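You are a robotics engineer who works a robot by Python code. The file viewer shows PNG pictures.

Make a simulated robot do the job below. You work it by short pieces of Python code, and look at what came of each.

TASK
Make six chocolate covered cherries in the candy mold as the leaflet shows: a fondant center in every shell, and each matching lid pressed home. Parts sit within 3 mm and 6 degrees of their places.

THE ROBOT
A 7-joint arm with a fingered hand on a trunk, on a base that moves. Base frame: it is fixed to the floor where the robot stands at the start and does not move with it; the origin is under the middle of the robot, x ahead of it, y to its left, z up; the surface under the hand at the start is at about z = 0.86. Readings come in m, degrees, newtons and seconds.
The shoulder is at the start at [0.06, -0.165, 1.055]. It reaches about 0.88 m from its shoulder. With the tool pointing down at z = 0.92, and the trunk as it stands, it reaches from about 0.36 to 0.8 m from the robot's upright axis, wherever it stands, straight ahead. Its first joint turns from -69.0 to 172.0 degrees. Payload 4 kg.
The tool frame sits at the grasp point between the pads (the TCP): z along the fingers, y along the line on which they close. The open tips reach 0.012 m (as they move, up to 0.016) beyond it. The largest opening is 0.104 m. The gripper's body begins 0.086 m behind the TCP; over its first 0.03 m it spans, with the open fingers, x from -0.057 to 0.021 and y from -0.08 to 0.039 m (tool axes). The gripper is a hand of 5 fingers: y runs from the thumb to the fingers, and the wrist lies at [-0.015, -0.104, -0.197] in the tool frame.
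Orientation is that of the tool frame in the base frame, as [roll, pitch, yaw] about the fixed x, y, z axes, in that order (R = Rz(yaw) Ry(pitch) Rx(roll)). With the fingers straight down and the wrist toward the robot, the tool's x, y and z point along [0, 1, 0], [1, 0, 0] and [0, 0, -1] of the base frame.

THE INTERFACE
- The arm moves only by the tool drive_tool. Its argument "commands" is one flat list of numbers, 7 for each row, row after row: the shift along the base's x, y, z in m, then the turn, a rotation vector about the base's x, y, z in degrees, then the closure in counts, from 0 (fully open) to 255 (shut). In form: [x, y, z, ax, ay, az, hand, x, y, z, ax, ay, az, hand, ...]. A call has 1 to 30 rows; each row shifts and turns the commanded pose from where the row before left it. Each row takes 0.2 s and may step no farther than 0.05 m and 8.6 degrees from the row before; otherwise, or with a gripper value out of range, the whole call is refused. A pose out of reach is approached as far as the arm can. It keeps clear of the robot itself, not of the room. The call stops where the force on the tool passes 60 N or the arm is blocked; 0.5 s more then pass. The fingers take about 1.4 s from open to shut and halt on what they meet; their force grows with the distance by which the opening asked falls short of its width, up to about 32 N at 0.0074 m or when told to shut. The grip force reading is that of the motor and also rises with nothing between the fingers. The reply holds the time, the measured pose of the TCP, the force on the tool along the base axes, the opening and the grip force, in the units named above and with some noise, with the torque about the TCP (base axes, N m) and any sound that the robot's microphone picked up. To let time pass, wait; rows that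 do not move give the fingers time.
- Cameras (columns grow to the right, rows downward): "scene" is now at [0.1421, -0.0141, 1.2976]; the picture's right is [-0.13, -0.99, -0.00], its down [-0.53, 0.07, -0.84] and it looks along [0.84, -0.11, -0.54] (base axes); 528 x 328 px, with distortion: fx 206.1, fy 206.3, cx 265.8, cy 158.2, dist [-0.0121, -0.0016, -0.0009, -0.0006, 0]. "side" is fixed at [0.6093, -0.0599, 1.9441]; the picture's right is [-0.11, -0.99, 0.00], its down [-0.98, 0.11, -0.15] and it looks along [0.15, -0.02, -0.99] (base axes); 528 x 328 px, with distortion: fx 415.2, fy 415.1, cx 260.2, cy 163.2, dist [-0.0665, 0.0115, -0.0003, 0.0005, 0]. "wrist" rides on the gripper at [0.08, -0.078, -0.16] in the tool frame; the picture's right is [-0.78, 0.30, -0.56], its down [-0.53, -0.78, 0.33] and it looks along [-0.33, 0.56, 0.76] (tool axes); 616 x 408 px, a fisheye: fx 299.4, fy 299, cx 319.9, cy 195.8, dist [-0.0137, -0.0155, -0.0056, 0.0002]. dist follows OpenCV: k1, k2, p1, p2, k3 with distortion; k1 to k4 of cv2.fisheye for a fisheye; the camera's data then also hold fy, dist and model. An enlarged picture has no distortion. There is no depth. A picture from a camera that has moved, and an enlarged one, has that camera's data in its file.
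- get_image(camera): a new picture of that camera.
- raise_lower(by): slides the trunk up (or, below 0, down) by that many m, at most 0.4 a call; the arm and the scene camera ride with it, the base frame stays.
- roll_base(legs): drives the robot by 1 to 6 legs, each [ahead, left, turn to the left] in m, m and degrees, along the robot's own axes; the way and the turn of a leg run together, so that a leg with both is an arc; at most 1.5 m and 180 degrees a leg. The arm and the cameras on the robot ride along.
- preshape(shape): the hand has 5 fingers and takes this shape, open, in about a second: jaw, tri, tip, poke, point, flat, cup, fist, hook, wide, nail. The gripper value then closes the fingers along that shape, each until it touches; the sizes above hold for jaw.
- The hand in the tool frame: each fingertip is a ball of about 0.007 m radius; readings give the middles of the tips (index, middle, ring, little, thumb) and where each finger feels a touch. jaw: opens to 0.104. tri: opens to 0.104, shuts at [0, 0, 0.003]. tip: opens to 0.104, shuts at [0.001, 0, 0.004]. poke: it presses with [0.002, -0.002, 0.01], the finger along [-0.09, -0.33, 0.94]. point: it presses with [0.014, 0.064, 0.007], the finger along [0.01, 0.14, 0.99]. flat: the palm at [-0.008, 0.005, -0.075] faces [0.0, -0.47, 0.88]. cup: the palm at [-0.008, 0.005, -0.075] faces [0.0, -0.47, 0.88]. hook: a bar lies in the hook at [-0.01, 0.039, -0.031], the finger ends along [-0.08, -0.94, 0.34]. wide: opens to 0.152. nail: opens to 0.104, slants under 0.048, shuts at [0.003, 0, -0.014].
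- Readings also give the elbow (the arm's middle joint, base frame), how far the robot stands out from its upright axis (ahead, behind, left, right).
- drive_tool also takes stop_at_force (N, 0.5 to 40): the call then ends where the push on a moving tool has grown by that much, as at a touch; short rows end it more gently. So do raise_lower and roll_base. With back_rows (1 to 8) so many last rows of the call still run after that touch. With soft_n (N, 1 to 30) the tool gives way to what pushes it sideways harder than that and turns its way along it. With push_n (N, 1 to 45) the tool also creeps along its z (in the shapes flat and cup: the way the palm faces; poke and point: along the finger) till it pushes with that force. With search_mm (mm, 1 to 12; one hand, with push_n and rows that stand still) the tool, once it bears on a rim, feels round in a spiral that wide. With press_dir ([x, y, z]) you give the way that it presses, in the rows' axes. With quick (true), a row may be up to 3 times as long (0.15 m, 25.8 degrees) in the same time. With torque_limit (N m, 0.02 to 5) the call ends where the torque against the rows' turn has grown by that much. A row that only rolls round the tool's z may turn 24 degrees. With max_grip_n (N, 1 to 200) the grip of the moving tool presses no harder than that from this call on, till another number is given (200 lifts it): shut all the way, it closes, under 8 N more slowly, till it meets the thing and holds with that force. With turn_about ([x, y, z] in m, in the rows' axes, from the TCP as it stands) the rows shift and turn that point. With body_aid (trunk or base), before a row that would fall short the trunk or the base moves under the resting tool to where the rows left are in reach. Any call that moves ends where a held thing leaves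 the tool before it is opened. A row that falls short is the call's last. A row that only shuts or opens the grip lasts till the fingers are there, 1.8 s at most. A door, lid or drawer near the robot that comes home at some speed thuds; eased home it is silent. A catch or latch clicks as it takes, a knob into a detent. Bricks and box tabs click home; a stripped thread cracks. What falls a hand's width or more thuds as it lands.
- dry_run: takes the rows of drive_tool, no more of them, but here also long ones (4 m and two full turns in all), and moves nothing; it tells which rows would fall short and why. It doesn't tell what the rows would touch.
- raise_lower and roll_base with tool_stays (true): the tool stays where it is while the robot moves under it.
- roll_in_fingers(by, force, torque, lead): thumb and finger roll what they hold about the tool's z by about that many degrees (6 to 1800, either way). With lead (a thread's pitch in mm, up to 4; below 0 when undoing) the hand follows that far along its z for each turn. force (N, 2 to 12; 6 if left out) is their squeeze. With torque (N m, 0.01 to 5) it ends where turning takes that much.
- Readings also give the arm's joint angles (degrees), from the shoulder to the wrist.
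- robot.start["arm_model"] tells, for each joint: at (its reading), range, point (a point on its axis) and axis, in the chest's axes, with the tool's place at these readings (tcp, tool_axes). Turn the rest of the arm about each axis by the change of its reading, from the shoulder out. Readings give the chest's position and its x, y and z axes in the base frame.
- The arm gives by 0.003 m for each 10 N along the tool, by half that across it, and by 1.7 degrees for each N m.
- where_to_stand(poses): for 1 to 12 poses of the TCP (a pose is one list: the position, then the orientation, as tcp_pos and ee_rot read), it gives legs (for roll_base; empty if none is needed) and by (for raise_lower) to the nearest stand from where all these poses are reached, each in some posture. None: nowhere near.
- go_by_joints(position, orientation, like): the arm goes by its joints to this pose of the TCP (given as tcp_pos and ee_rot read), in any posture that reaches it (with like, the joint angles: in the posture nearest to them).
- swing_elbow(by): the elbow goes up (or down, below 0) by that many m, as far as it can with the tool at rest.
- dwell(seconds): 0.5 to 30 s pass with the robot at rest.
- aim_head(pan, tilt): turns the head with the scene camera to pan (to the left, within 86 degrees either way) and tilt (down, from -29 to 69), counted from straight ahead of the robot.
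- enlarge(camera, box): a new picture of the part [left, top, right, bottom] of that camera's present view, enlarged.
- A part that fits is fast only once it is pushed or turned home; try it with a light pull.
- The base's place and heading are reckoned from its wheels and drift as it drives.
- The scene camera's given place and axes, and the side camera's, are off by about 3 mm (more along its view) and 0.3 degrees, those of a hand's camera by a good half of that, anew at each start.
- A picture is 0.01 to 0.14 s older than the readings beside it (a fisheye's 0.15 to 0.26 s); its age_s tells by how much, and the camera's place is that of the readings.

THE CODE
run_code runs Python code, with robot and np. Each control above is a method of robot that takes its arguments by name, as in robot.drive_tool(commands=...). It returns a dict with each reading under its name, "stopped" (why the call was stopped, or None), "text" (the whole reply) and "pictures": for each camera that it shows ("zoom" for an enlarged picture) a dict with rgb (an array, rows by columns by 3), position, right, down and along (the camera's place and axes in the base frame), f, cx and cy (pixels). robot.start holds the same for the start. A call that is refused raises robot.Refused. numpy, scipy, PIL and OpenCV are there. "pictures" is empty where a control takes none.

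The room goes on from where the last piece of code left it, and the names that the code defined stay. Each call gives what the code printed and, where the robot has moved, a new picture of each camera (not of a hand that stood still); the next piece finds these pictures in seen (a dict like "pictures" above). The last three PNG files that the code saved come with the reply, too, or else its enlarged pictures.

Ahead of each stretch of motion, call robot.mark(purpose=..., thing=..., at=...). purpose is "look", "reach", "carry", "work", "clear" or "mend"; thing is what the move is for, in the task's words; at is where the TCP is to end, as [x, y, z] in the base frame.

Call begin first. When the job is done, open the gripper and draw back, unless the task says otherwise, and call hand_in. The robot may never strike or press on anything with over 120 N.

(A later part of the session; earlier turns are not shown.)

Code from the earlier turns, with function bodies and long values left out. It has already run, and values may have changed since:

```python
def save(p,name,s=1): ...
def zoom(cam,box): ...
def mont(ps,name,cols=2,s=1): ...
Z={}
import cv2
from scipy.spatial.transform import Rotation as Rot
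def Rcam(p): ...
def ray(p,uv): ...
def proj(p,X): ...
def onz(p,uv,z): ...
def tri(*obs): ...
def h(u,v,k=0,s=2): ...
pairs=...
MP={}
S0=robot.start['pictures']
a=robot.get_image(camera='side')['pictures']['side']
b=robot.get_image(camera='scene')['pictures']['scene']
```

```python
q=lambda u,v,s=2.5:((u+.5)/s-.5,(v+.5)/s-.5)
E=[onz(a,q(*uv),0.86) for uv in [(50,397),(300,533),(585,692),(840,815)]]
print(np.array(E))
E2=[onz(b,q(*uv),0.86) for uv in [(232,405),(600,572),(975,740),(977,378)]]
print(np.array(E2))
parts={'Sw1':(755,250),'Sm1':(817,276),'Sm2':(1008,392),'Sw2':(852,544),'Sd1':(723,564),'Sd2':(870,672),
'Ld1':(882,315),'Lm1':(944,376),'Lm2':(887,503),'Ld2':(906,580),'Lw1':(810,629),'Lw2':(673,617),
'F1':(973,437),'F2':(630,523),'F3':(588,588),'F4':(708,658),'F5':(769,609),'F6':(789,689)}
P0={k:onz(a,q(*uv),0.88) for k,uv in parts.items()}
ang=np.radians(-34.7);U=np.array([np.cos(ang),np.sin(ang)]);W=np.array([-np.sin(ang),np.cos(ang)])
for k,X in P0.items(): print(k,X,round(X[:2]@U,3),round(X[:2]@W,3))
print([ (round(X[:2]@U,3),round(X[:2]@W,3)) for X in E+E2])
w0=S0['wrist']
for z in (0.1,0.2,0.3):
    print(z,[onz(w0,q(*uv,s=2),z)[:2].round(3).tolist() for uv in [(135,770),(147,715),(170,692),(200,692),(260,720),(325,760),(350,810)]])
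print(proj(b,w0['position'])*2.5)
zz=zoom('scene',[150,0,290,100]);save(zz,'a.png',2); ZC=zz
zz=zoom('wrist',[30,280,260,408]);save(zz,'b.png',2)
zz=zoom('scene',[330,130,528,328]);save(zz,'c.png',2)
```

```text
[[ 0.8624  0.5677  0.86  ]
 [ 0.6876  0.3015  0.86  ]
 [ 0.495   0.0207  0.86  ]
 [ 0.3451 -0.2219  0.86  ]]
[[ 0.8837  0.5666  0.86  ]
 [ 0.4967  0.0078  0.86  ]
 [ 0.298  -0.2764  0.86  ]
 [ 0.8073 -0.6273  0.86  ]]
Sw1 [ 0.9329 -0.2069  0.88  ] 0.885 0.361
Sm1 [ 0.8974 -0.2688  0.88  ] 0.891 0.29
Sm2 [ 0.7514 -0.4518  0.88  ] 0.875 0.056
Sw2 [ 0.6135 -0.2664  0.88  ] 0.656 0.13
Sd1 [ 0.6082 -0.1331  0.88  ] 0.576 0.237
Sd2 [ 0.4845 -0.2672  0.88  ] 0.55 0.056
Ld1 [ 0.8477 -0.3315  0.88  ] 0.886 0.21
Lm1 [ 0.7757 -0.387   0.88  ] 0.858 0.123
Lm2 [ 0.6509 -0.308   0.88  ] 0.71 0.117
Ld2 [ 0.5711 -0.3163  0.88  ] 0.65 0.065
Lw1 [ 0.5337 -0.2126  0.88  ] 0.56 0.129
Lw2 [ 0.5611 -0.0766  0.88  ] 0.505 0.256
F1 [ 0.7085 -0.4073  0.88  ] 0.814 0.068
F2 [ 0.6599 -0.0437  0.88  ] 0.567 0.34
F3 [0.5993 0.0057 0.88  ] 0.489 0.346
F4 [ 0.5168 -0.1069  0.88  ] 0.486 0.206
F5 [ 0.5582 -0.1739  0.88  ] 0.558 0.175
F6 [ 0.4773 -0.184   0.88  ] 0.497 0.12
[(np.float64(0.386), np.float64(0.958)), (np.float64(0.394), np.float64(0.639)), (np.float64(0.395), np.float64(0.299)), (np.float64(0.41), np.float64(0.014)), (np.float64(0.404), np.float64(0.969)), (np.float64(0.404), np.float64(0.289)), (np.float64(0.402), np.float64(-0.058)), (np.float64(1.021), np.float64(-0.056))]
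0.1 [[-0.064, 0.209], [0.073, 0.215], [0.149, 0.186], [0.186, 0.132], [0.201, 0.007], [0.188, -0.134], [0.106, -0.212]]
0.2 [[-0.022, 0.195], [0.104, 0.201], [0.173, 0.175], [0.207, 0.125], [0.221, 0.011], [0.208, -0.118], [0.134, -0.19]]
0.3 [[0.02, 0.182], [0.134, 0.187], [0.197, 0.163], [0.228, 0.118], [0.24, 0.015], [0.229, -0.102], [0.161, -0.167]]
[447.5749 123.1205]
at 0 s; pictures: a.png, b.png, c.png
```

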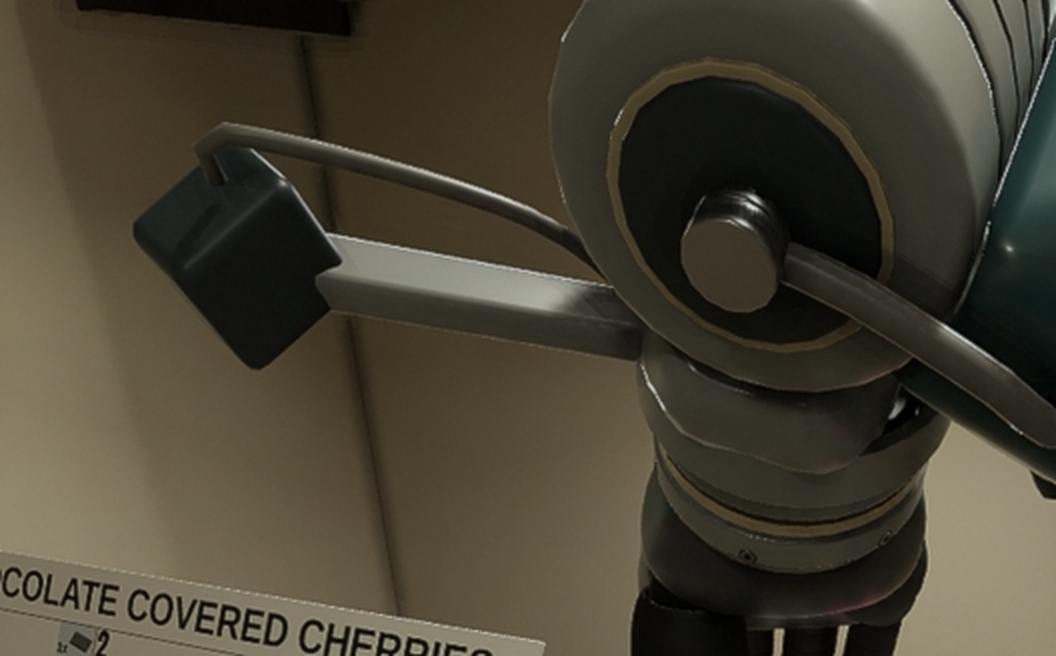

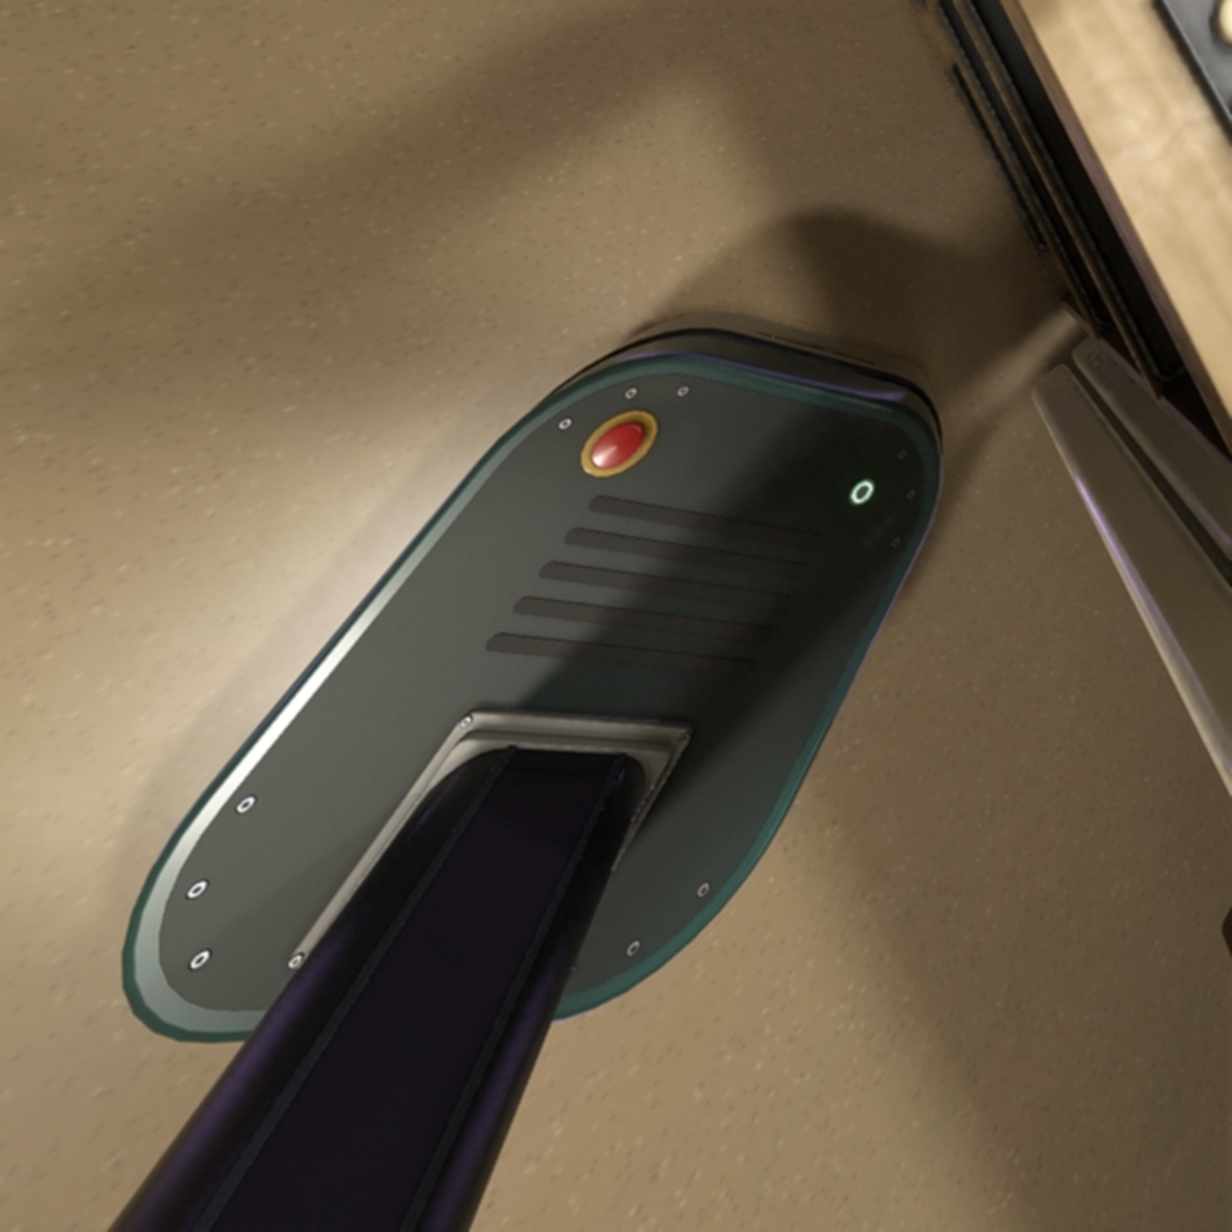

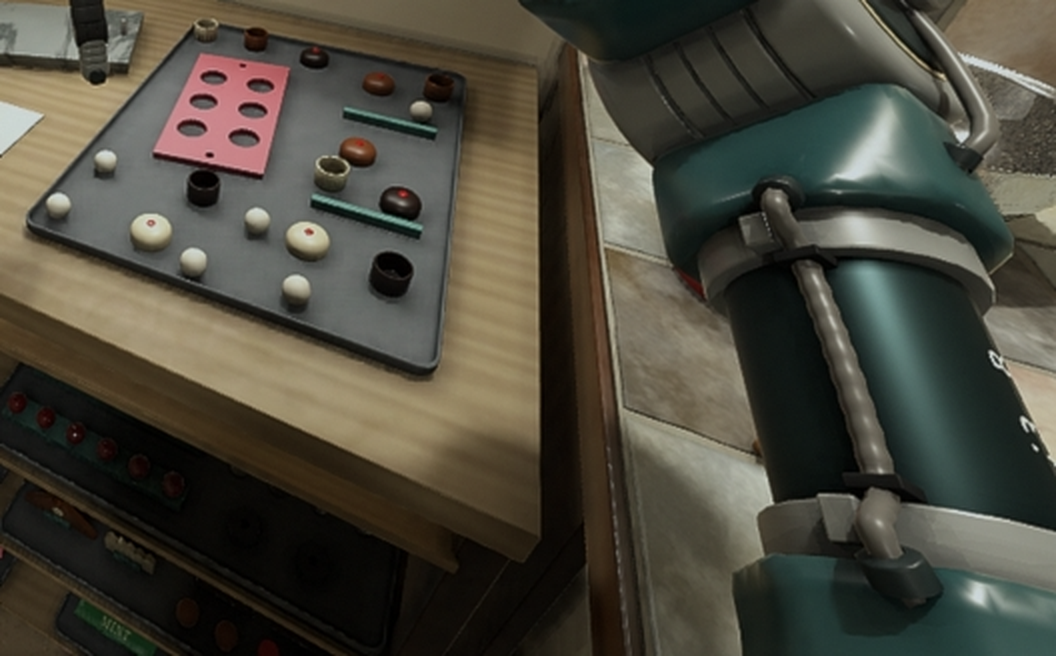

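```python
AM=robot.start['arm_model']
q0=np.array(AM['at']);PT=np.array(AM['point']);AX=np.array(AM['axis']);AX/=np.linalg.norm(AX,axis=1)[:,None];RNG=np.array(AM['range'])
T0=np.array(AM['tcp']);R0=np.array(AM['tool_axes']).T;u_,_,v_=np.linalg.svd(R0);R0=u_@v_
def rodr(a,t):
    K=np.array([[0,-a[2],a[1]],[a[2],0,-a[0]],[-a[1],a[0],0]]);return np.eye(3)+np.sin(t)*K+(1-np.cos(t))*K@K
def fk(qq):
    R=np.eye(3);t=np.zeros(3);pts=[];axs=[]
    for i in range(7):
        pts.append(R@PT[i]+t);axs.append(R@AX[i])
        Ri=rodr(AX[i],np.radians(qq[i]-q0[i]));t=R@(PT[i]-Ri@PT[i])+t;R=R@Ri
    return R@T0+t,R@R0,np.array(pts),np.array(axs)
def Rtool(th):
    c,s=np.cos(np.radians(th)),np.sin(np.radians(th));return np.array([[-s,c,0],[c,s,0],[0,0,-1.]]).T
def ik(p,R,qi,it=60):
    qq=np.array(qi,float);mid=RNG.mean(1);hw=(RNG[:,1]-RNG[:,0])/2
    for k in range(it):
        t,Rr,pts,axs=fk(qq)
        e=np.r_[p-t,0.3*Rot.from_matrix(R@Rr.T).as_rotvec()]
        J=np.vstack([np.cross(axs,t-pts).T,0.3*axs.T])
        Jp=J.T@np.linalg.inv(J@J.T+1e-4*np.eye(6))
        g=-((qq-mid)/hw)**3*0.15*(k<it-10)
        dq=Jp@e+(np.eye(7)-Jp@J)@g
        dq*=min(1,0.3/np.abs(dq).max())
        qq=np.clip(qq+np.degrees(dq),RNG[:,0],RNG[:,1])
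    t,Rr,pts,axs=fk(qq)
    return qq,np.linalg.norm(np.r_[p-t,0.3*Rot.from_matrix(R@Rr.T).as_rotvec()]),pts
print(np.linalg.norm(PT[3]-PT[1]),np.linalg.norm(PT[5]-PT[3]),(PT[5]-T0)@R0,(PT[6]-T0)@R0)
LTL=np.array([0.9678,0.3819,1.1292]);LTR=np.array([0.7489,0.0427,1.1273]);LBR=np.array([0.6098+0.035,0.1214-0.02,0.865])
print(onz(a,q(473,588),0.865),onz(b,q(503,490),0.865),onz(a,q(558,428),0.862),onz(b,q(590,413),0.862))
zz=zoom('side',[170,140,240,245]);save(zz,'a.png',2);ZL1=zz
zz=zoom('scene',[185,85,250,205]);save(zz,'b.png',2);ZL2=zz
```

```text
0.3405237877153371 0.3206609580226442 [-0.015  -0.1044 -0.1972] [-0.0151 -0.0713 -0.1533]
[0.6119 0.1244 0.865 ] [0.6294 0.1216 0.865 ] [0.7681 0.0213 0.862 ] [0.7864 0.0155 0.862 ]
at 0 s; pictures: a.png, b.png
```

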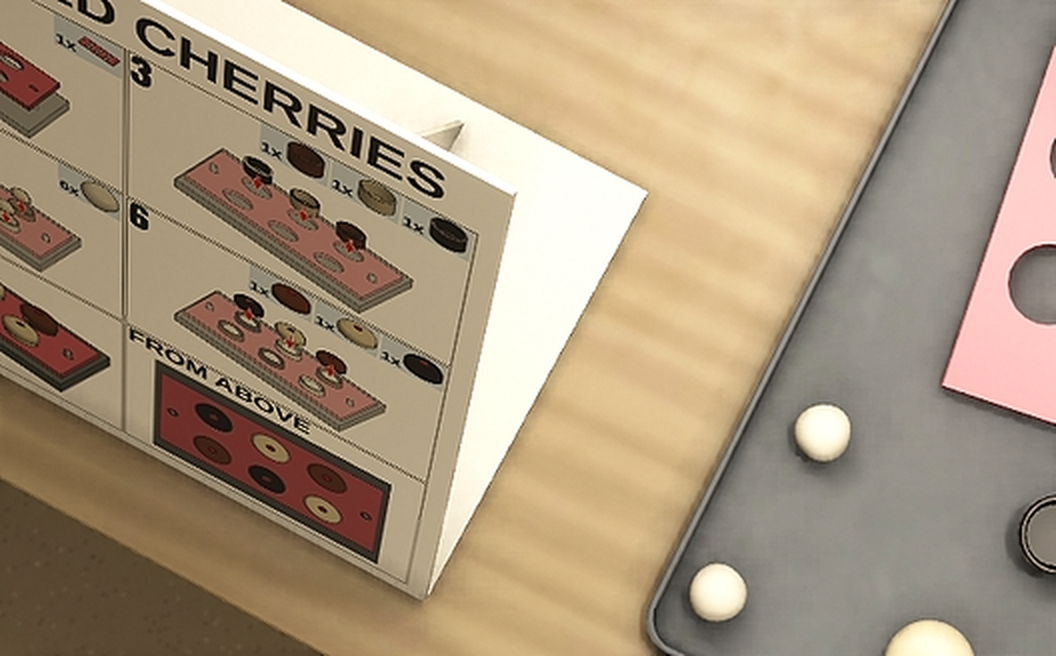

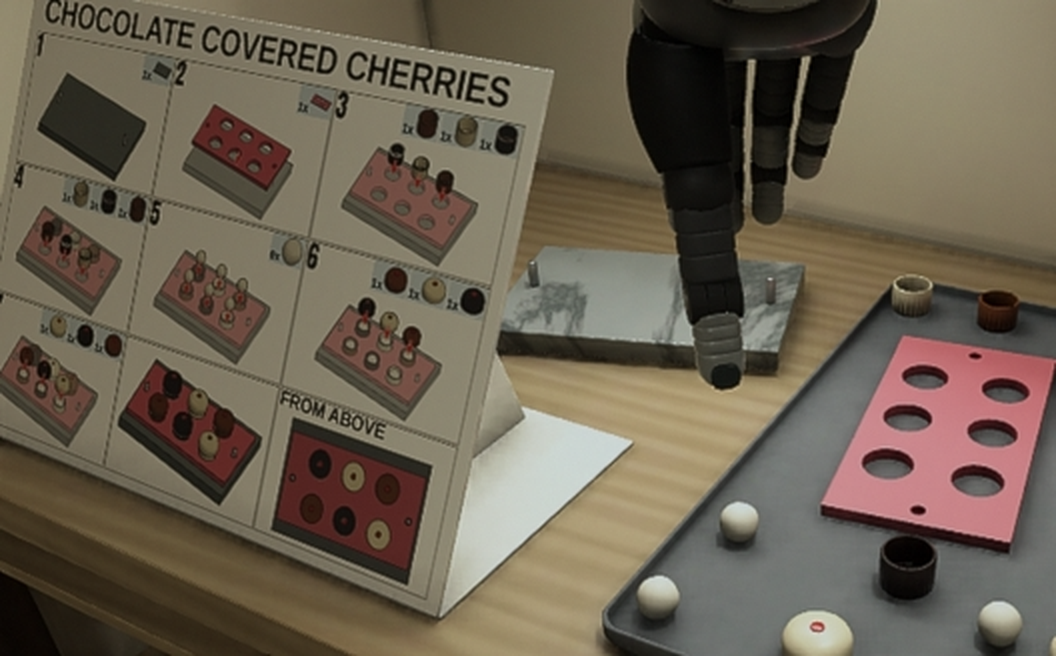

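```python
LTR,e=tri((ZL1,h(515,195)),(ZL2,h(553,70)),(w0,h(673,63)));print(LTR,e)
LBR,e=tri((ZL1,h(426,599)),(ZL2,h(438,616)),(w0,h(333,331)));print(LBR,e)
LBB,e=tri((ZL1,h(647,191)),(ZL2,h(633,442)),(w0,h(527,270)));print(LBB,e)
print([(X[:2]@U,X[:2]@W,X[2]) for X in (LTR,LBR,LBB,LTL)])
def leafpts(LTR,LBR):
    d=np.r_[W,0]
    return np.array([LBR+(LTR-LBR)*s+d*t for s in np.linspace(0,1,16) for t in np.linspace(0,0.42,22)])
LP=leafpts(LTR,LBR)
def segd(P,A,B):
    t=np.clip((P-A)@(B-A)/((B-A)@(B-A)),0,1);return np.linalg.norm(P-A-t[:,None]*(B-A),axis=1).min()
CAMC=np.array([0.08,-0.078,-0.16])-0.017*np.array([-0.33,0.56,0.76])
def clear(p,R,ptsw,LPp=None):
    L=LP if LPp is None else LPp
    cam=p+R@CAMC
    return dict(up=segd(L,ptsw[1],ptsw[3])-0.06,fore=segd(L,ptsw[3],ptsw[5])-0.05,wr=np.linalg.norm(L-ptsw[5],axis=1).min()-0.06,
      hand=segd(L,ptsw[5],p+R@np.array([-0.015,0,-0.07]))-0.05,cam=np.linalg.norm(L-cam,axis=1).min()-0.028)
SC=np.array([0.946,-0.002]);sa=np.radians(74.7);SA=np.array([np.cos(sa),np.sin(sa)]);SB=np.array([np.sin(sa),-np.cos(sa)])
HO={(r,c):SC+SA*0.0555*(1-c)+SB*0.0287*(1 if r=='b' else -1) for r in 'bf' for c in range(3)}
def Rz(d): return rodr(np.array([0,0,1.]),np.radians(d))
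def test(stand,p,th,qi=None):
    x,y,hd,zc=stand;C=np.array([x,y,zc]);Rc=Rz(hd);R=Rtool(th)
    qq,e,pts=ik(Rc.T@(p-C),Rc.T@R,q0 if qi is None else qi)
    pw=pts@Rc.T+C
    return qq,e,pw,clear(p,R,pw)
import time
def standuw(u,w,hd,zc): 
    xy=U*u+W*w; return (xy[0],xy[1],hd,zc)
t=time.time()
for st in [(0.13,0.40,-34.7,1.15),(0.08,0.42,0,1.15),(0.09,0.42,25,1.15),(0.13,0.42,55,1.15)]:
    s=standuw(*st);print('STAND',st,np.round(s,3))
    for nm,p,ths in [('bl',HO['b',0],(-15,30,55,75,120)),('fl',HO['f',0],(30,55,75,120)),('Sm2',P0['Sm2'][:2],(-35,0,30,60)),('F4',P0['F4'][:2],(-35,0,30,60,90))]:
        for th in ths:
            qq,e,pw,c=test(s,np.r_[p,0.90],th)
            print(nm,th,round(e,3),qq.round(0),'el',pw[3].round(2),{k:round(float(v),3) for k,v in c.items() if v<0.06})
print(time.time()-t)
```

```text
[0.7327 0.0377 1.1273] [3.9, 5.0, 2.5]
[0.6103 0.1195 0.8757] [4.1, 2.4, 1.8]
[0.7669 0.0158 0.8693] [2.6, 4.4, 2.8]
[(np.float64(0.5809712930319895), np.float64(0.44810843167852893), np.float64(1.127257506902126)), (np.float64(0.4336958723147066), np.float64(0.4456398256871213), np.float64(0.8757049173385065)), (np.float64(0.6215195202812059), np.float64(0.4495589212361207), np.float64(0.8693111382380122)), (np.float64(0.5782631529113084), np.float64(0.8649255320460096), np.float64(1.1292))]
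STAND (0.13, 0.4, -34.7, 1.15) [  0.335   0.255 -34.7     1.15 ]
bl -15 0.0 [  91.   -5. -103.   57. -111.   54. -126.] el [ 0.59 -0.07  1.15] {'fore': -0.009, 'wr': 0.057}
bl 30 0.17 [  81.   -5.  -80.   41.  -89.   56. -172.] el [ 0.59 -0.06  1.1 ] {'fore': 0.035}
bl 55 0.427 [  84.  -21.  -63.    2.  -83.   71. -172.] el [0.62 0.03 1.13] {'up': 0.042, 'fore': -0.012}
bl 75 0.459 [  81.  -14.  -62.   23.  -83.   81. -172.] el [ 0.61 -0.02  1.11] {'fore': 0.015}
bl 120 0.702 [  85.  -22.  -61.    4.  -83.  112. -172.] el [0.62 0.03 1.13] {'up': 0.041, 'fore': -0.022}
fl 30 0.076 [  85.    7.  -91.   67.  -90.   50. -172.] el [ 0.55 -0.12  1.12] {'fore': 0.037, 'cam': 0.033}
fl 55 0.307 [  77.   -4.  -68.   43.  -88.   70. -172.] el [ 0.58 -0.07  1.08] {'fore': 0.048, 'cam': 0.057}
fl 75 0.459 [  79.  -13.  -63.   22.  -84.   82. -172.] el [ 0.61 -0.02  1.1 ] {'fore': 0.025}
fl 120 0.677 [  85.  -20.  -64.    9.  -85.  105. -172.] el [0.62 0.02 1.13] {'up': 0.045, 'fore': -0.016}
Sm2 -35 0.0 [  84.   42.  -88.   49.  -98.   49. -171.] el [ 0.38 -0.24  1.12] {}
Sm2 0 0.366 [  83.   26.  -60.    8.  -85.   66. -172.] el [ 0.47 -0.2   1.12] {}
Sm2 30 0.5 [  84.   26.  -56.    8.  -83.   83. -172.] el [ 0.47 -0.2   1.13] {}
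Sm2 60 0.592 [  82.   31.  -56.   22.  -85.  100. -172.] el [ 0.44 -0.21  1.12] {}
F4 -35 0.064 [  51.   83.  -66.  144. -140.   74. -106.] el [ 0.14 -0.22  1.12] {}
F4 0 0.0 [  41.   92.  -55.  143. -115.   46. -155.] el [ 0.11 -0.2   1.15] {}
F4 30 0.182 [  45.   87.  -55.  132.  -82.   50. -172.] el [ 0.12 -0.21  1.13] {}
F4 60 0.312 [  20.   52.   -9.  120.  -84.   97. -172.] el [ 0.21 -0.18  0.96] {}
F4 90 0.418 [  31.   36.  -13.  108.  -82.  115. -172.] el [ 0.31 -0.16  0.92] {}
STAND (0.08, 0.42, 0, 1.15) [0.305 0.3   0.    1.15 ]
bl -15 0.0 [  88.   47.  -96.   80. -121.   60. -121.] el [ 0.61 -0.1   1.14] {'fore': 0.009, 'wr': 0.057}
bl 30 0.118 [  77.   48.  -77.   68.  -90.   54. -172.] el [ 0.6 -0.1  1.1] {'fore': 0.056}
bl 55 0.342 [  73.   35.  -55.   41.  -88.   74. -172.] el [ 0.64 -0.04  1.08] {'up': 0.058, 'fore': 0.043}
bl 75 0.525 [  83.   21.  -56.    7.  -84.   87. -172.] el [0.69 0.03 1.12] {'up': -0.017, 'fore': -0.03}
bl 120 0.648 [  81.   21.  -58.   23.  -85.  103. -172.] el [0.68 0.03 1.11] {'up': -0.017, 'fore': -0.034}
fl 30 0.055 [  80.   57.  -85.   86.  -93.   50. -172.] el [ 0.56 -0.14  1.12] {'fore': 0.042, 'cam': 0.033}
fl 55 0.264 [  64.   47.  -54.   69.  -88.   71. -172.] el [ 0.59 -0.1   1.06] {'cam': 0.057}
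fl 75 0.413 [  70.   35.  -48.   47.  -87.   86. -172.] el [ 0.63 -0.05  1.06] {'fore': 0.048}
fl 120 0.707 [  85.   13.  -61.    2.  -87.  106. -172.] el [0.7  0.08 1.13] {'up': -0.011, 'fore': -0.045}
Sm2 -35 0.052 [  57.   84.  -62.   48.  -88.   47. -172.] el [ 0.41 -0.2   1.13] {}
Sm2 0 0.39 [  73.   69.  -48.   11.  -84.   70. -172.] el [ 0.5  -0.17  1.12] {}
Sm2 30 0.513 [  81.   66.  -42.   10.  -93.   89. -172.] el [ 0.51 -0.17  1.14] {}
Sm2 60 0.616 [  76.   68.  -36.   20.  -97.  101. -172.] el [ 0.5  -0.17  1.13] {}
F4 -35 0.061 [  61.  138.  -95.  144. -144.   41. -103.] el [ 0.15 -0.1   1.27] {}
F4 0 0.056 [  52.  140.  -93.  139.  -89.   14. -172.] el [ 0.17 -0.1   1.3 ] {}
F4 30 0.258 [ 128.  143. -108.  127.  -85.   85. -172.] el [ 0.16 -0.08  0.99] {}
F4 60 0.364 [ 152.  139. -118.  117.  -84.  111. -172.] el [ 0.26 -0.1   0.93] {}
F4 90 0.466 [ 162.  132. -132.  109.  -78.  115. -172.] el [ 0.31 -0.13  0.94] {}
STAND (0.09, 0.42, 25, 1.15) [ 0.313  0.294 25.     1.15 ]
bl -15 0.0 [  58.   85.  -65.   97. -125.   63. -119.] el [ 0.62 -0.12  1.13] {'fore': 0.018, 'wr': 0.057}
bl 30 0.098 [  49.   87.  -56.   85.  -85.   46. -172.] el [ 0.61 -0.12  1.14] {}
bl 55 0.299 [  37.   74.  -28.   67.  -79.   69. -172.] el [ 0.64 -0.09  1.08] {}
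bl 75 0.443 [  57.   62.  -34.   44.  -83.   88. -172.] el [ 0.7  -0.03  1.07] {'up': 0.017, 'fore': 0.036}
bl 120 0.705 [  81.   46.  -55.   10.  -88.  110. -172.] el [0.76 0.07 1.12] {'up': -0.055, 'fore': -0.044}
fl 30 0.047 [  47.   96.  -60.  100.  -87.   39. -172.] el [ 0.57 -0.14  1.17] {'fore': 0.041, 'cam': 0.033}
fl 55 0.278 [  61.   90.  -69.   85.  -64.   53. -172.] el [ 0.6  -0.13  1.15] {'cam': 0.057}
fl 75 0.382 [  33.   75.  -24.   71.  -72.   78. -172.] el [ 0.63 -0.1   1.08] {}
fl 120 0.711 [  78.   45.  -57.    9.  -85.  109. -172.] el [0.76 0.07 1.11] {'up': -0.058, 'fore': -0.039}
Sm2 -35 0.106 [ 102.  117. -100.   47.  -88.   51. -172.] el [ 0.44 -0.17  1.12] {}
Sm2 0 0.431 [ 112.  102.  -94.    9.  -71.   75. -172.] el [ 0.54 -0.15  1.13] {}
Sm2 30 0.537 [ 115.  104.  -90.   19.  -73.   90. -170.] el [ 0.52 -0.16  1.12] {}
Sm2 60 0.721 [ -49.   80.  -24.    4.   37.   97. -172.] el [ 0.54 -0.15  1.09] {}
F4 -35 0.159 [  52.  147. -121.  144. -164.   18.  -88.] el [ 0.32 -0.1   1.31] {}
F4 0 0.237 [  80.  147. -104.  144.  -84.   46. -172.] el [ 0.27 -0.13  1.2 ] {}
F4 30 0.268 [ 150.  147.  -69.  126.  -84.  115. -172.] el [ 0.39 -0.07  0.92] {}
F4 60 0.385 [ 146.  147.  -79.  109.  -76.  115. -172.] el [ 0.38 -0.08  0.92] {}
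F4 90 0.565 [ 149.  138.  -94.   80.  -67.  115. -172.] el [ 0.43 -0.1   0.95] {}
STAND (0.13, 0.42, 55, 1.15) [ 0.346  0.271 55.     1.15 ]
bl -15 0.0 [  40.  130.  -86.  110. -122.   30.  -93.] el [ 0.66 -0.04  1.31] {'fore': 0.031, 'wr': 0.057}
bl 30 0.121 [ 100.  134.  -99.   97.  -88.   53. -172.] el [ 0.6  -0.1   1.11] {'fore': 0.054}
bl 55 0.298 [ 125.  129. -100.   81.  -87.   79. -172.] el [ 0.64 -0.07  1.03] {'up': 0.04}
bl 75 0.417 [ 135.  121. -103.   66.  -86.   93. -172.] el [ 0.7  -0.04  1.03] {'up': -0.002, 'fore': 0.05}
bl 120 0.763 [  64.   81. -108.   10.  -18.  107. -172.] el [0.82 0.09 1.11] {'up': -0.051, 'fore': -0.002}
fl 30 0.091 [  92.  142.  -99.  110.  -89.   46. -172.] el [ 0.55 -0.11  1.14] {'fore': 0.033, 'cam': 0.033}
fl 55 0.266 [ 122.  139.  -98.   97.  -88.   79. -172.] el [ 0.59 -0.08  1.02] {'cam': 0.057}
fl 75 0.372 [ 133.  132.  -99.   85.  -87.   95. -172.] el [ 0.64 -0.05  1.  ] {'up': 0.031}
fl 120 0.596 [ 148.  114. -120.   59.  -84.  114. -172.] el [ 0.74 -0.    1.04] {'up': -0.044, 'fore': 0.024}
Sm2 -35 0.246 [ 100.  142.  -74.   21.  -92.   59. -172.] el [ 0.55 -0.11  1.11] {}
Sm2 0 0.425 [ 107.  140.  -53.   23. -102.   77. -172.] el [ 0.56 -0.11  1.09] {}
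Sm2 30 0.59 [ 109.  140.  -52.   19. -103.   90. -169.] el [ 0.56 -0.1   1.08] {}
Sm2 60 0.746 [ 102.  131.  -56.    2. -105.  104. -172.] el [ 0.61 -0.1   1.12] {}
F4 -35 0.236 [170.  56.   1. 141. 107.  83.  26.] el [0.75 0.07 1.34] {}
F4 0 0.013 [ 88. 104. 103. 120. 102. 115.  11.] el [ 0.72 -0.05  1.15] {'up': 0.006, 'fore': 0.038}
F4 30 0.309 [108. 115.  66.  65.  70. 115. -17.] el [ 0.67 -0.07  1.11] {'up': 0.042}
F4 60 0.734 [ 116.  147.  -20.   20.  -42.  113. -169.] el [ 0.52 -0.1   1.05] {}
F4 90 0.0 [126.  93.  61. 104.  64. 106. -54.] el [0.77 0.   1.14] {'up': -0.048, 'fore': 0.002}
2.3824234008789062
at 0 s; pictures: none, as the robot has not moved
```

```python
qF=np.array([80,40,-80,70,90,-55,10.])
MC=np.array([0.747,-0.196])
def rep(s,items,qi=qF):
    for nm,p,z,ths in items:
        for th in ths:
            qq,e,pw,c=test(s,np.r_[p,z],th,qi)
            print(nm,th,round(e,3),qq.round(0),'el',pw[3].round(2),{k:round(float(v),3) for k,v in c.items() if v<0.06})
items=[('mold',MC,0.88,(65,)),('sc',SC,0.92,(-15,)),('bl',HO['b',0],0.91,(30,55)),('fl',HO['f',0],0.91,(30,55,75,120)),('Sm2',P0['Sm2'][:2],0.885,(-60,-35,0)),('Sw1',P0['Sw1'][:2],0.885,(-15,30)),('F4',P0['F4'][:2],0.885,(-35,0,30,60)),('F3',P0['F3'][:2],0.885,(-35,30,60,90))]
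for st in [(0.12,0.33,-34.7,1.15),(0.08,0.33,-10,1.15),(0.08,0.30,10,1.15)]:
    s=standuw(*st);print('STAND',st,np.round(s,3));rep(s,items)
```

```text
STAND (0.12, 0.33, -34.7, 1.15) [  0.287   0.203 -34.7     1.15 ]
mold 65 0.0 [ 67.  27. -59.  62.  98. -86. -70.] el [ 0.4  -0.24  1.04] {}
sc -15 0.0 [ 79.  -6. -76.  56.  48. -68.  44.] el [ 0.54 -0.11  1.09] {'fore': 0.017, 'wr': 0.045, 'hand': 0.055}
bl 30 0.086 [ 85. -23. -49.   2.  70. -57. -42.] el [ 0.58 -0.02  1.14] {'fore': 0.039}
bl 55 0.055 [ 79. -17. -63.  22.  89. -68. -57.] el [ 0.57 -0.05  1.1 ] {'fore': 0.05}
fl 30 0.0 [ 75.  -8. -69.  51.  71. -61. -12.] el [ 0.54 -0.1   1.07] {'fore': 0.031, 'cam': 0.028}
fl 55 0.0 [ 77. -17. -58.  28.  82. -71. -53.] el [ 0.57 -0.05  1.09] {'fore': 0.034, 'cam': 0.052}
fl 75 0.04 [ 84. -23. -54.   6.  88. -81. -83.] el [ 0.58 -0.02  1.13] {'fore': 0.031}
fl 120 0.113 [  83.  -16.  -71.   19.  101. -102. -110.] el [ 0.57 -0.06  1.12] {'fore': 0.055}
Sm2 -60 0.0 [ 73.  32. -65.  54.  43. -67.  49.] el [ 0.38 -0.26  1.07] {}
Sm2 -35 0.0 [ 71.  34. -60.  52.  57. -59.  15.] el [ 0.37 -0.27  1.06] {}
Sm2 0 0.0 [ 73.  26. -44.  28.  75. -66. -45.] el [ 0.41 -0.25  1.08] {}
Sw1 -15 0.0 [ 75.   4. -65.  39.  54. -57.  14.] el [ 0.51 -0.16  1.07] {}
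Sw1 30 0.03 [ 78.  -0. -57.  19.  84. -66. -55.] el [ 0.53 -0.14  1.09] {}
F4 -35 0.042 [ 56.  62. -74. 144.  33. -91.  82.] el [ 0.2  -0.29  1.06] {}
F4 0 0.0 [ 51.  74. -66. 144.  51. -60.  39.] el [ 0.13 -0.28  1.09] {}
F4 30 0.0 [ 51.  74. -62. 135.  81. -53.  -9.] el [ 0.13 -0.28  1.09] {}
F4 60 0.0 [ 51.  67. -59. 124. 102. -67. -47.] el [ 0.17 -0.29  1.07] {}
F3 -35 0.0 [  77.   28.  -94.  138.   39. -104.  106.] el [ 0.41 -0.25  1.08] {}
F3 30 0.0 [ 62.  47. -74. 133.  61. -64.  20.] el [ 0.29 -0.28  1.04] {'hand': 0.059}
F3 60 0.0 [ 61.  44. -70. 123.  86. -65. -23.] el [ 0.3  -0.28  1.03] {'hand': 0.052}
F3 90 0.0 [ 64.  37. -71. 112. 102. -78. -55.] el [ 0.35 -0.27  1.03] {'hand': 0.044}
STAND (0.08, 0.33, -10, 1.15) [  0.254   0.226 -10.      1.15 ]
mold 65 0.0 [ 56.  57. -47.  70. 104. -83. -71.] el [ 0.4  -0.25  1.05] {}
sc -15 0.0 [ 76.  27. -71.  70.  47. -71.  48.] el [ 0.56 -0.13  1.08] {'fore': 0.026, 'wr': 0.045, 'hand': 0.055}
bl 30 0.0 [ 75.  14. -56.  42.  71. -63. -21.] el [ 0.59 -0.07  1.07] {'fore': 0.041}
bl 55 0.01 [ 80.   5. -43.  17.  75. -73. -62.] el [ 0.61 -0.02  1.11] {'fore': 0.019}
fl 30 0.0 [ 71.  25. -63.  67.  70. -63.  -5.] el [ 0.56 -0.12  1.06] {'fore': 0.041, 'cam': 0.028}
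fl 55 0.0 [ 72.  19. -55.  51.  83. -72. -43.] el [ 0.57 -0.1   1.06] {'fore': 0.058, 'cam': 0.052}
fl 75 0.0 [ 77.  10. -49.  30.  86. -84. -72.] el [ 0.6  -0.05  1.09] {'fore': 0.04}
fl 120 0.057 [  83.    5.  -65.   19.   98. -105. -112.] el [ 0.61 -0.02  1.12] {'fore': 0.006}
Sm2 -60 0.0 [ 64.  63. -61.  61.  50. -64.  51.] el [ 0.38 -0.26  1.09] {}
Sm2 -35 0.0 [ 61.  66. -55.  58.  66. -54.  16.] el [ 0.37 -0.27  1.09] {}
Sm2 0 0.0 [ 62.  57. -38.  36.  83. -65. -44.] el [ 0.41 -0.25  1.07] {}
Sw1 -15 0.0 [ 70.  38. -60.  55.  56. -59.  19.] el [ 0.51 -0.18  1.07] {}
Sw1 30 0.0 [ 77.  25. -39.  15.  75. -69. -60.] el [ 0.56 -0.13  1.1 ] {}
F4 -35 0.09 [ 42. 100. -67. 144.  32. -72.  95.] el [ 0.2  -0.27  1.19] {}
F4 0 0.023 [ 44. 111. -72. 144.  44. -35.  54.] el [ 0.16 -0.25  1.23] {}
F4 30 0.0 [ 47. 110. -72. 137.  95. -28. -19.] el [ 0.16 -0.25  1.22] {}
F4 60 0.0 [ 54. 103. -73. 127. 120. -48. -62.] el [ 0.18 -0.27  1.19] {}
F3 -35 0.013 [  63.   59.  -80.  144.   36. -105.  104.] el [ 0.4  -0.25  1.07] {}
F3 30 0.0 [ 49.  80. -63. 139.  62. -51.  23.] el [ 0.29 -0.28  1.11] {'hand': 0.059}
F3 60 0.0 [ 48.  77. -59. 129.  93. -54. -26.] el [ 0.3  -0.28  1.1 ] {'hand': 0.052}
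F3 90 0.0 [ 51.  68. -57. 118. 107. -72. -58.] el [ 0.34 -0.27  1.07] {'hand': 0.044}
STAND (0.08, 0.3, 10, 1.15) [ 0.237  0.201 10.     1.15 ]
mold 65 0.0 [ 43.  89. -55.  80. 128. -65. -76.] el [ 0.4  -0.28  1.14] {}
sc -15 0.0 [ 72.  53. -68.  83.  48. -73.  55.] el [ 0.58 -0.17  1.09] {'fore': 0.035, 'wr': 0.045, 'hand': 0.055}
bl 30 0.0 [ 68.  42. -55.  61.  72. -62.  -9.] el [ 0.6  -0.12  1.07] {}
bl 55 0.0 [ 71.  35. -47.  43.  83. -73. -48.] el [ 0.62 -0.08  1.07] {}
fl 30 0.0 [ 66.  51. -60.  79.  71. -61.   3.] el [ 0.57 -0.16  1.07] {'fore': 0.051, 'cam': 0.028}
fl 55 0.0 [ 65.  46. -52.  67.  86. -69. -34.] el [ 0.59 -0.14  1.06] {'cam': 0.052}
fl 75 0.0 [ 68.  40. -49.  53.  92. -81. -60.] el [ 0.61 -0.11  1.06] {}
fl 120 0.023 [  80.   25.  -51.   22.   88. -108. -111.] el [ 0.65 -0.02  1.11] {'up': 0.037, 'fore': 0.013}
Sm2 -60 0.0 [ 48.  93. -64.  71.  64. -54.  62.] el [ 0.39 -0.28  1.16] {}
Sm2 -35 0.0 [ 49.  96. -68.  68.  86. -39.  25.] el [ 0.37 -0.29  1.17] {}
Sm2 0 0.0 [ 50.  91. -68.  50. 128. -48. -45.] el [ 0.39 -0.28  1.15] {}
Sw1 -15 0.0 [ 61.  67. -59.  69.  61. -57.  29.] el [ 0.51 -0.23  1.09] {}
Sw1 30 0.0 [ 59.  58. -40.  46.  88. -67. -45.] el [ 0.54 -0.2   1.07] {}
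F4 -35 0.163 [ 52. 129. -92. 144.  23. -61. 106.] el [ 0.22 -0.25  1.27] {}
F4 0 0.073 [ 53. 135. -95. 144.  29. -25.  66.] el [ 0.19 -0.23  1.29] {}
F4 30 0.0 [ 58. 134. -95. 141. 102. -20. -28.] el [ 0.18 -0.24  1.26] {}
F4 60 0.0 [ 76. 128. -98. 132. 119. -48. -66.] el [ 0.18 -0.26  1.2 ] {}
F3 -35 0.073 [  49.   80.  -69.  144.   36. -104.  114.] el [ 0.44 -0.26  1.1 ] {}
F3 30 0.016 [ 42. 107. -68. 144.  51. -34.  41.] el [ 0.33 -0.28  1.22] {'hand': 0.059}
F3 60 0.0 [ 47. 105. -69. 136.  99. -34. -27.] el [ 0.33 -0.29  1.2 ] {'hand': 0.052}
F3 90 0.0 [ 48.  97. -64. 126. 119. -53. -65.] el [ 0.37 -0.29  1.17] {'hand': 0.044}
at 0 s; pictures: none, as the robot has not moved
```

```python
def zat(cam,X,wpx,p=None):
    p=p if p is not None else robot.get_image(camera=cam)['pictures'][cam]
    u,v=proj(p,X);H,Wd=p['rgb'].shape[:2];hh=wpx*H/Wd
    l=min(max(u-wpx/2,0),Wd-wpx);t=min(max(v-hh/2,0),H-hh)
    return zoom(cam,[l,t,l+wpx,t+hh])
ps=[zat('scene',P0[k],40,b) for k in ('Sd2','Sw2','Lw1','F6')]
ZS=ps
mont(ps,'a.png',cols=2,s=1.5)
ps2=[zat('side',P0[k],50,a) for k in ('Sd2','Sw2','Lw1','F6')]
mont(ps2,'b.png',cols=2,s=1.5)
ps3=[zat('wrist',P0[k],60,w0) for k in ('Sd2','Sd1','Lw2','F3')]
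mont(ps3,'c.png',cols=2,s=1)
print([p['f'] for p in ps+ps2+ps3],[p['rgb'].shape for p in ps3])
```

```text
[2684.1, 2703.0, 2700.8, 2700.8, 4282.8, 4334.4, 4317.7, 4294.4, 2298.0, 2298.0, 2298.0, 2298.0] [(616, 616, 3), (616, 616, 3), (616, 616, 3), (616, 616, 3)]
at 0 s; pictures: a.png, b.png, c.png
```

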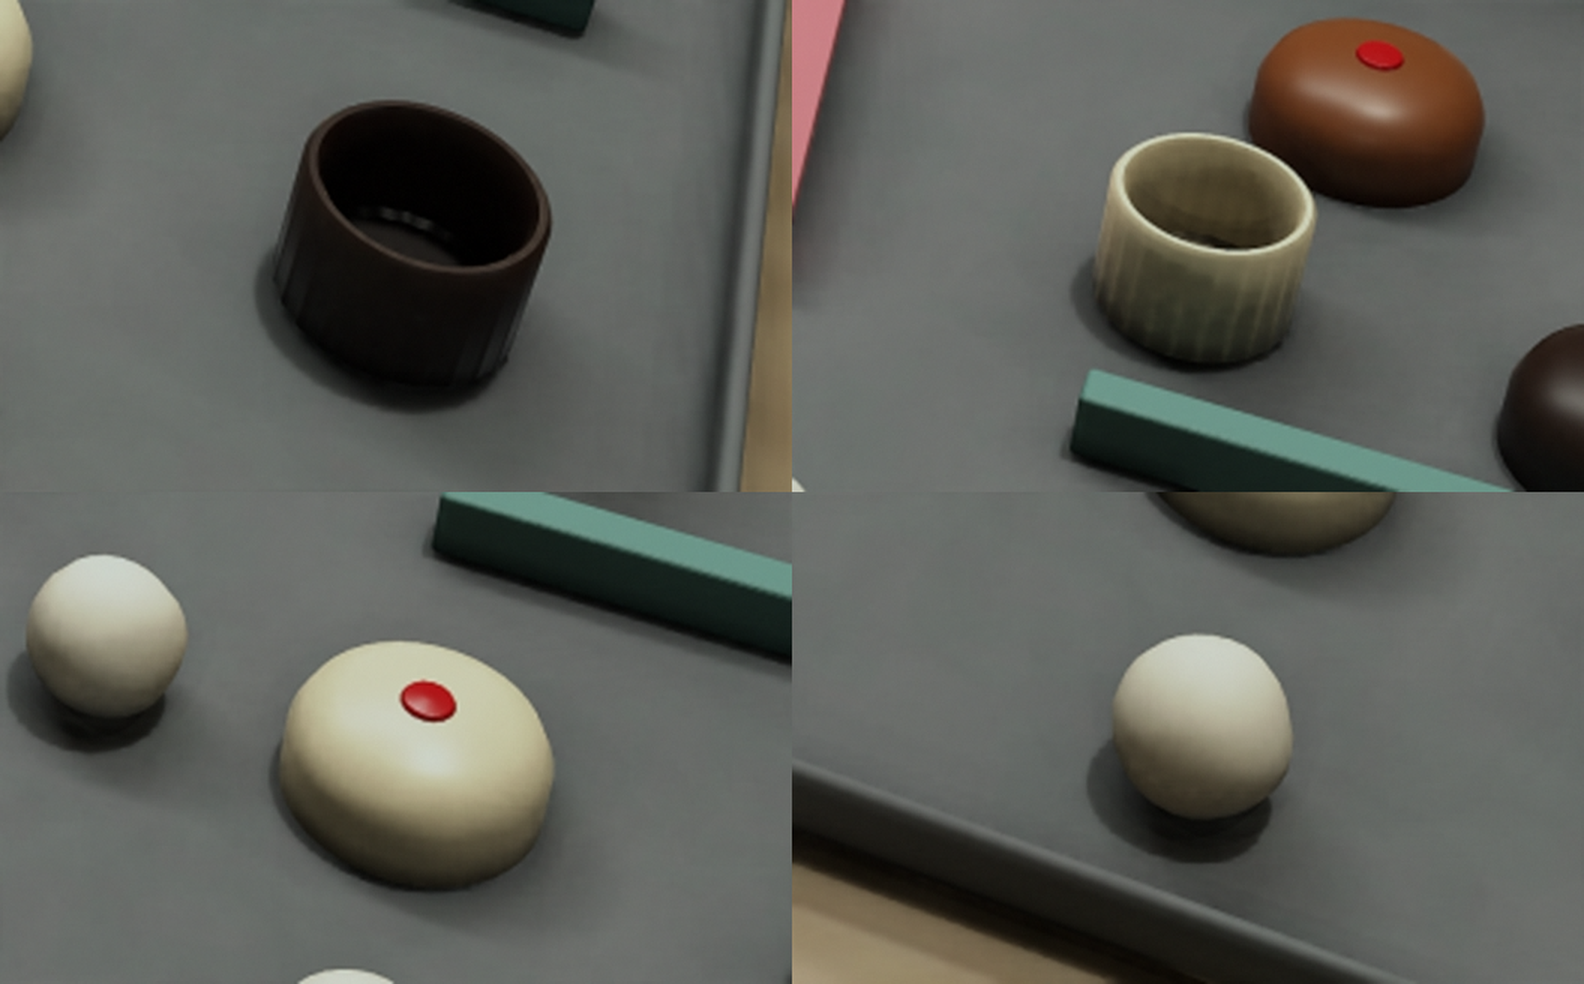

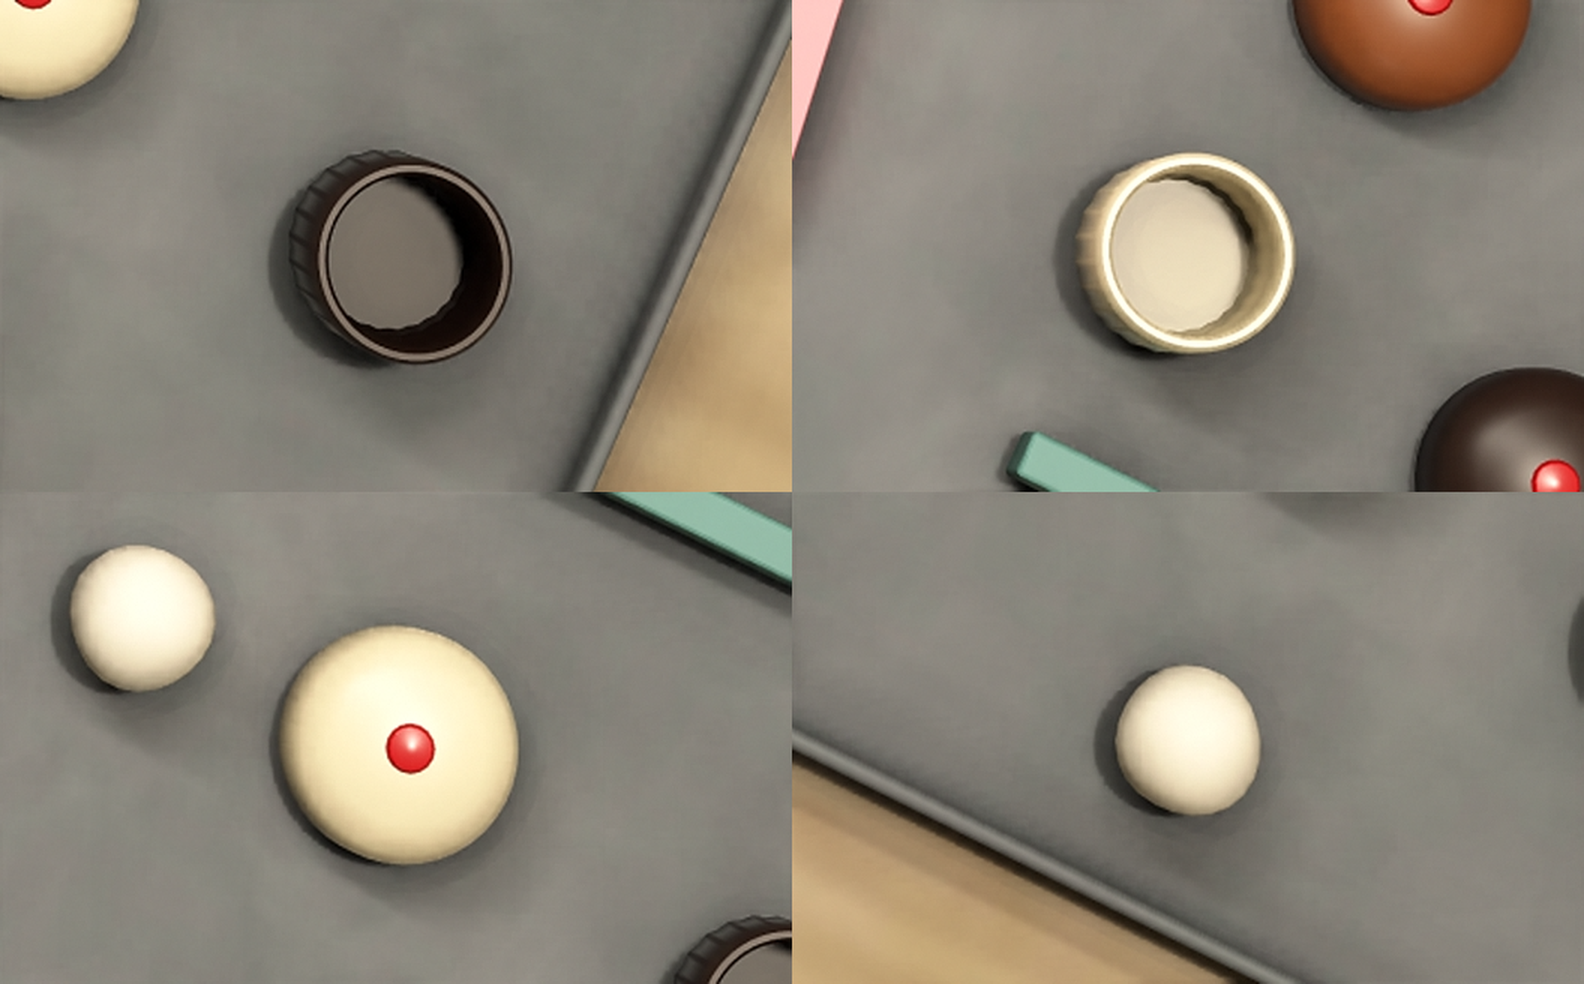

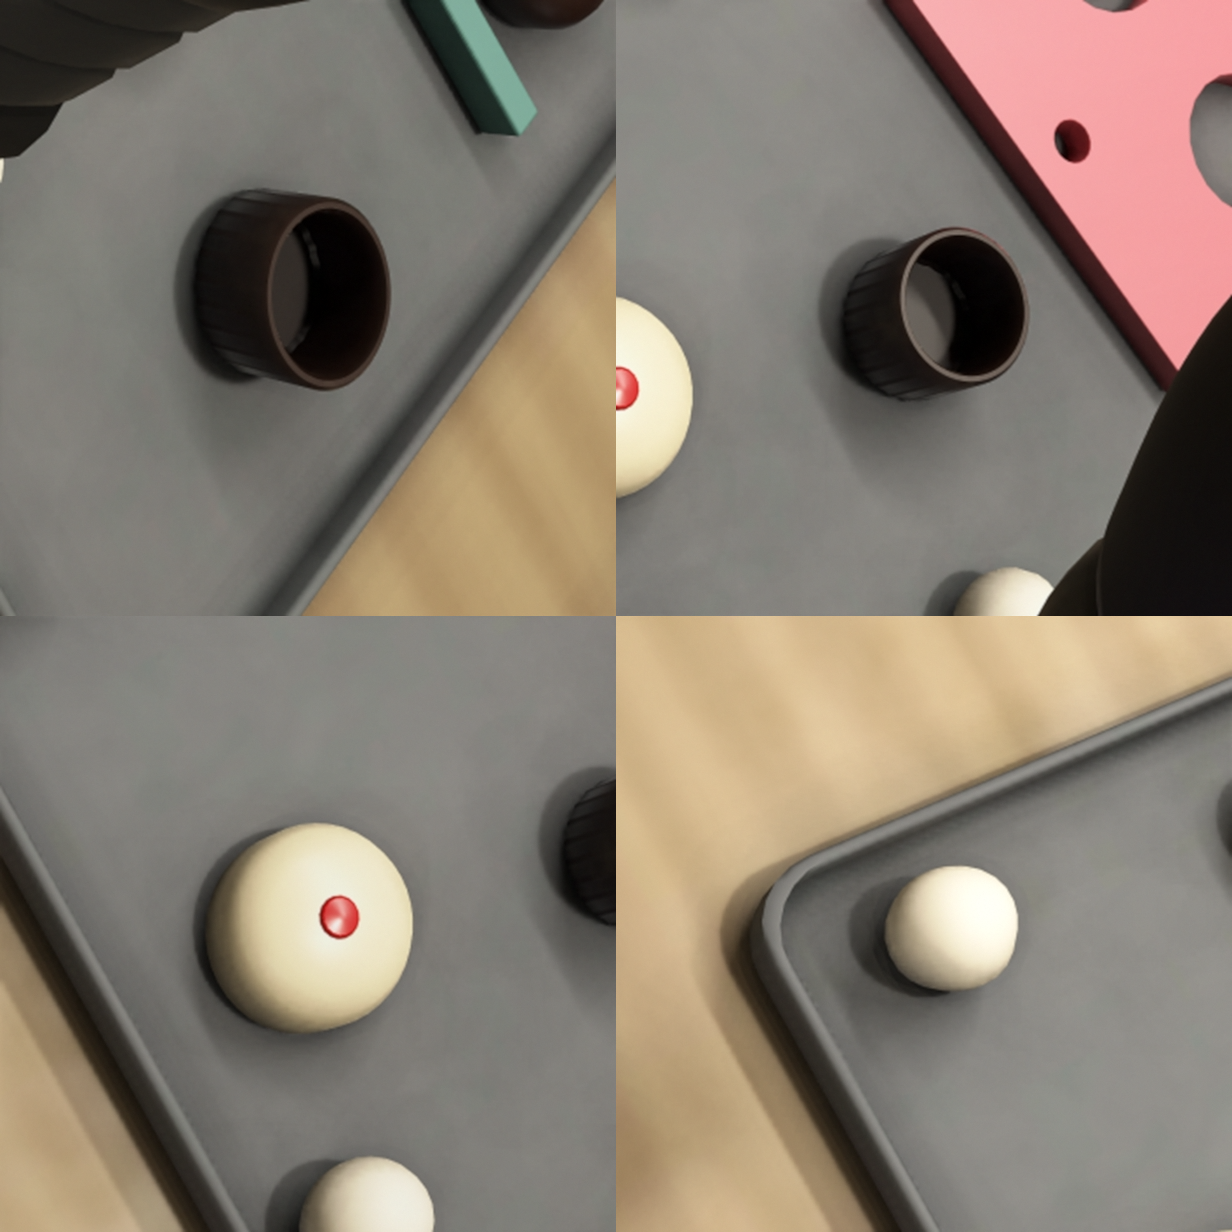

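```python
need=[('mold',MC,0.88,65),('sc',SC,0.93,-15),('bl',HO['b',0],0.91,55),('blh',HO['b',0],0.96,55),('br',HO['b',2],0.91,55),('fl',HO['f',0],0.95,55),('Sm2',P0['Sm2'][:2],0.885,0),('Sw1',P0['Sw1'][:2],0.885,15),('Ld1',P0['Ld1'][:2],0.88,15),('F4',P0['F4'][:2],0.885,55),('Lw2',P0['Lw2'][:2],0.88,55),('F3',P0['F3'][:2],0.885,70),('Sd2',P0['Sd2'][:2],0.885,40)]
res=[]
for w_ in (0.24,0.27,0.30,0.33):
  for hd in (-10,0,10,20):
    for zc in (1.06,1.14,1.22):
        s=standuw(0.08,w_,hd,zc);out=[test(s,np.r_[p,z],th,qF) for n,p,z,th in need]
        Q=np.array([o[0] for o in out]);e=max(o[1] for o in out)
        cl=min(min(o[3]['fore'],o[3]['up']) for o in out)
        res.append((w_,hd,zc,round(e,3),round(Q[:,3].min()),round(Q[:,3].max()),round(Q[:,1].max()),round(np.abs(Q[:,5]).min()),round(np.abs(Q[:,5]).max()),round(cl,3),round(min(o[2][3][2] for o in out),2)))
for r_ in res:
    if r_[3]<0.002: print(*r_)
```

```text
0.24 10 1.06 0.001 7 138 137 51 83 0.021 1.02
0.24 10 1.14 0.0 21 137 135 33 77 0.034 1.06
0.24 20 1.22 0.0 34 132 145 13 70 0.035 1.11
0.27 10 1.06 0.0 30 137 138 54 84 0.036 1.02
0.27 10 1.14 0.0 35 136 138 35 78 0.034 1.06
0.27 10 1.22 0.0 27 131 134 18 72 0.032 1.11
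0.3 0 1.06 0.0 14 134 126 54 85 0.019 1.01
0.3 0 1.14 0.0 24 133 125 39 79 0.03 1.05
0.3 0 1.22 0.001 7 128 120 26 73 0.011 1.1
0.3 10 1.06 0.0 39 134 140 56 84 0.036 1.02
0.3 10 1.14 0.0 43 134 139 39 78 0.034 1.06
0.3 10 1.22 0.0 38 129 136 22 73 0.031 1.11
0.33 0 1.06 0.0 31 131 127 57 86 0.032 1.01
0.33 0 1.14 0.0 36 130 127 41 80 0.03 1.06
0.33 0 1.22 0.0 28 126 123 27 75 0.027 1.1
0.33 10 1.06 0.0 46 134 140 58 85 0.035 1.02
0.33 10 1.14 0.0 44 133 141 42 78 0.033 1.06
0.33 10 1.22 0.0 37 128 138 27 73 0.031 1.1
at 0 s; pictures: none, as the robot has not moved
```

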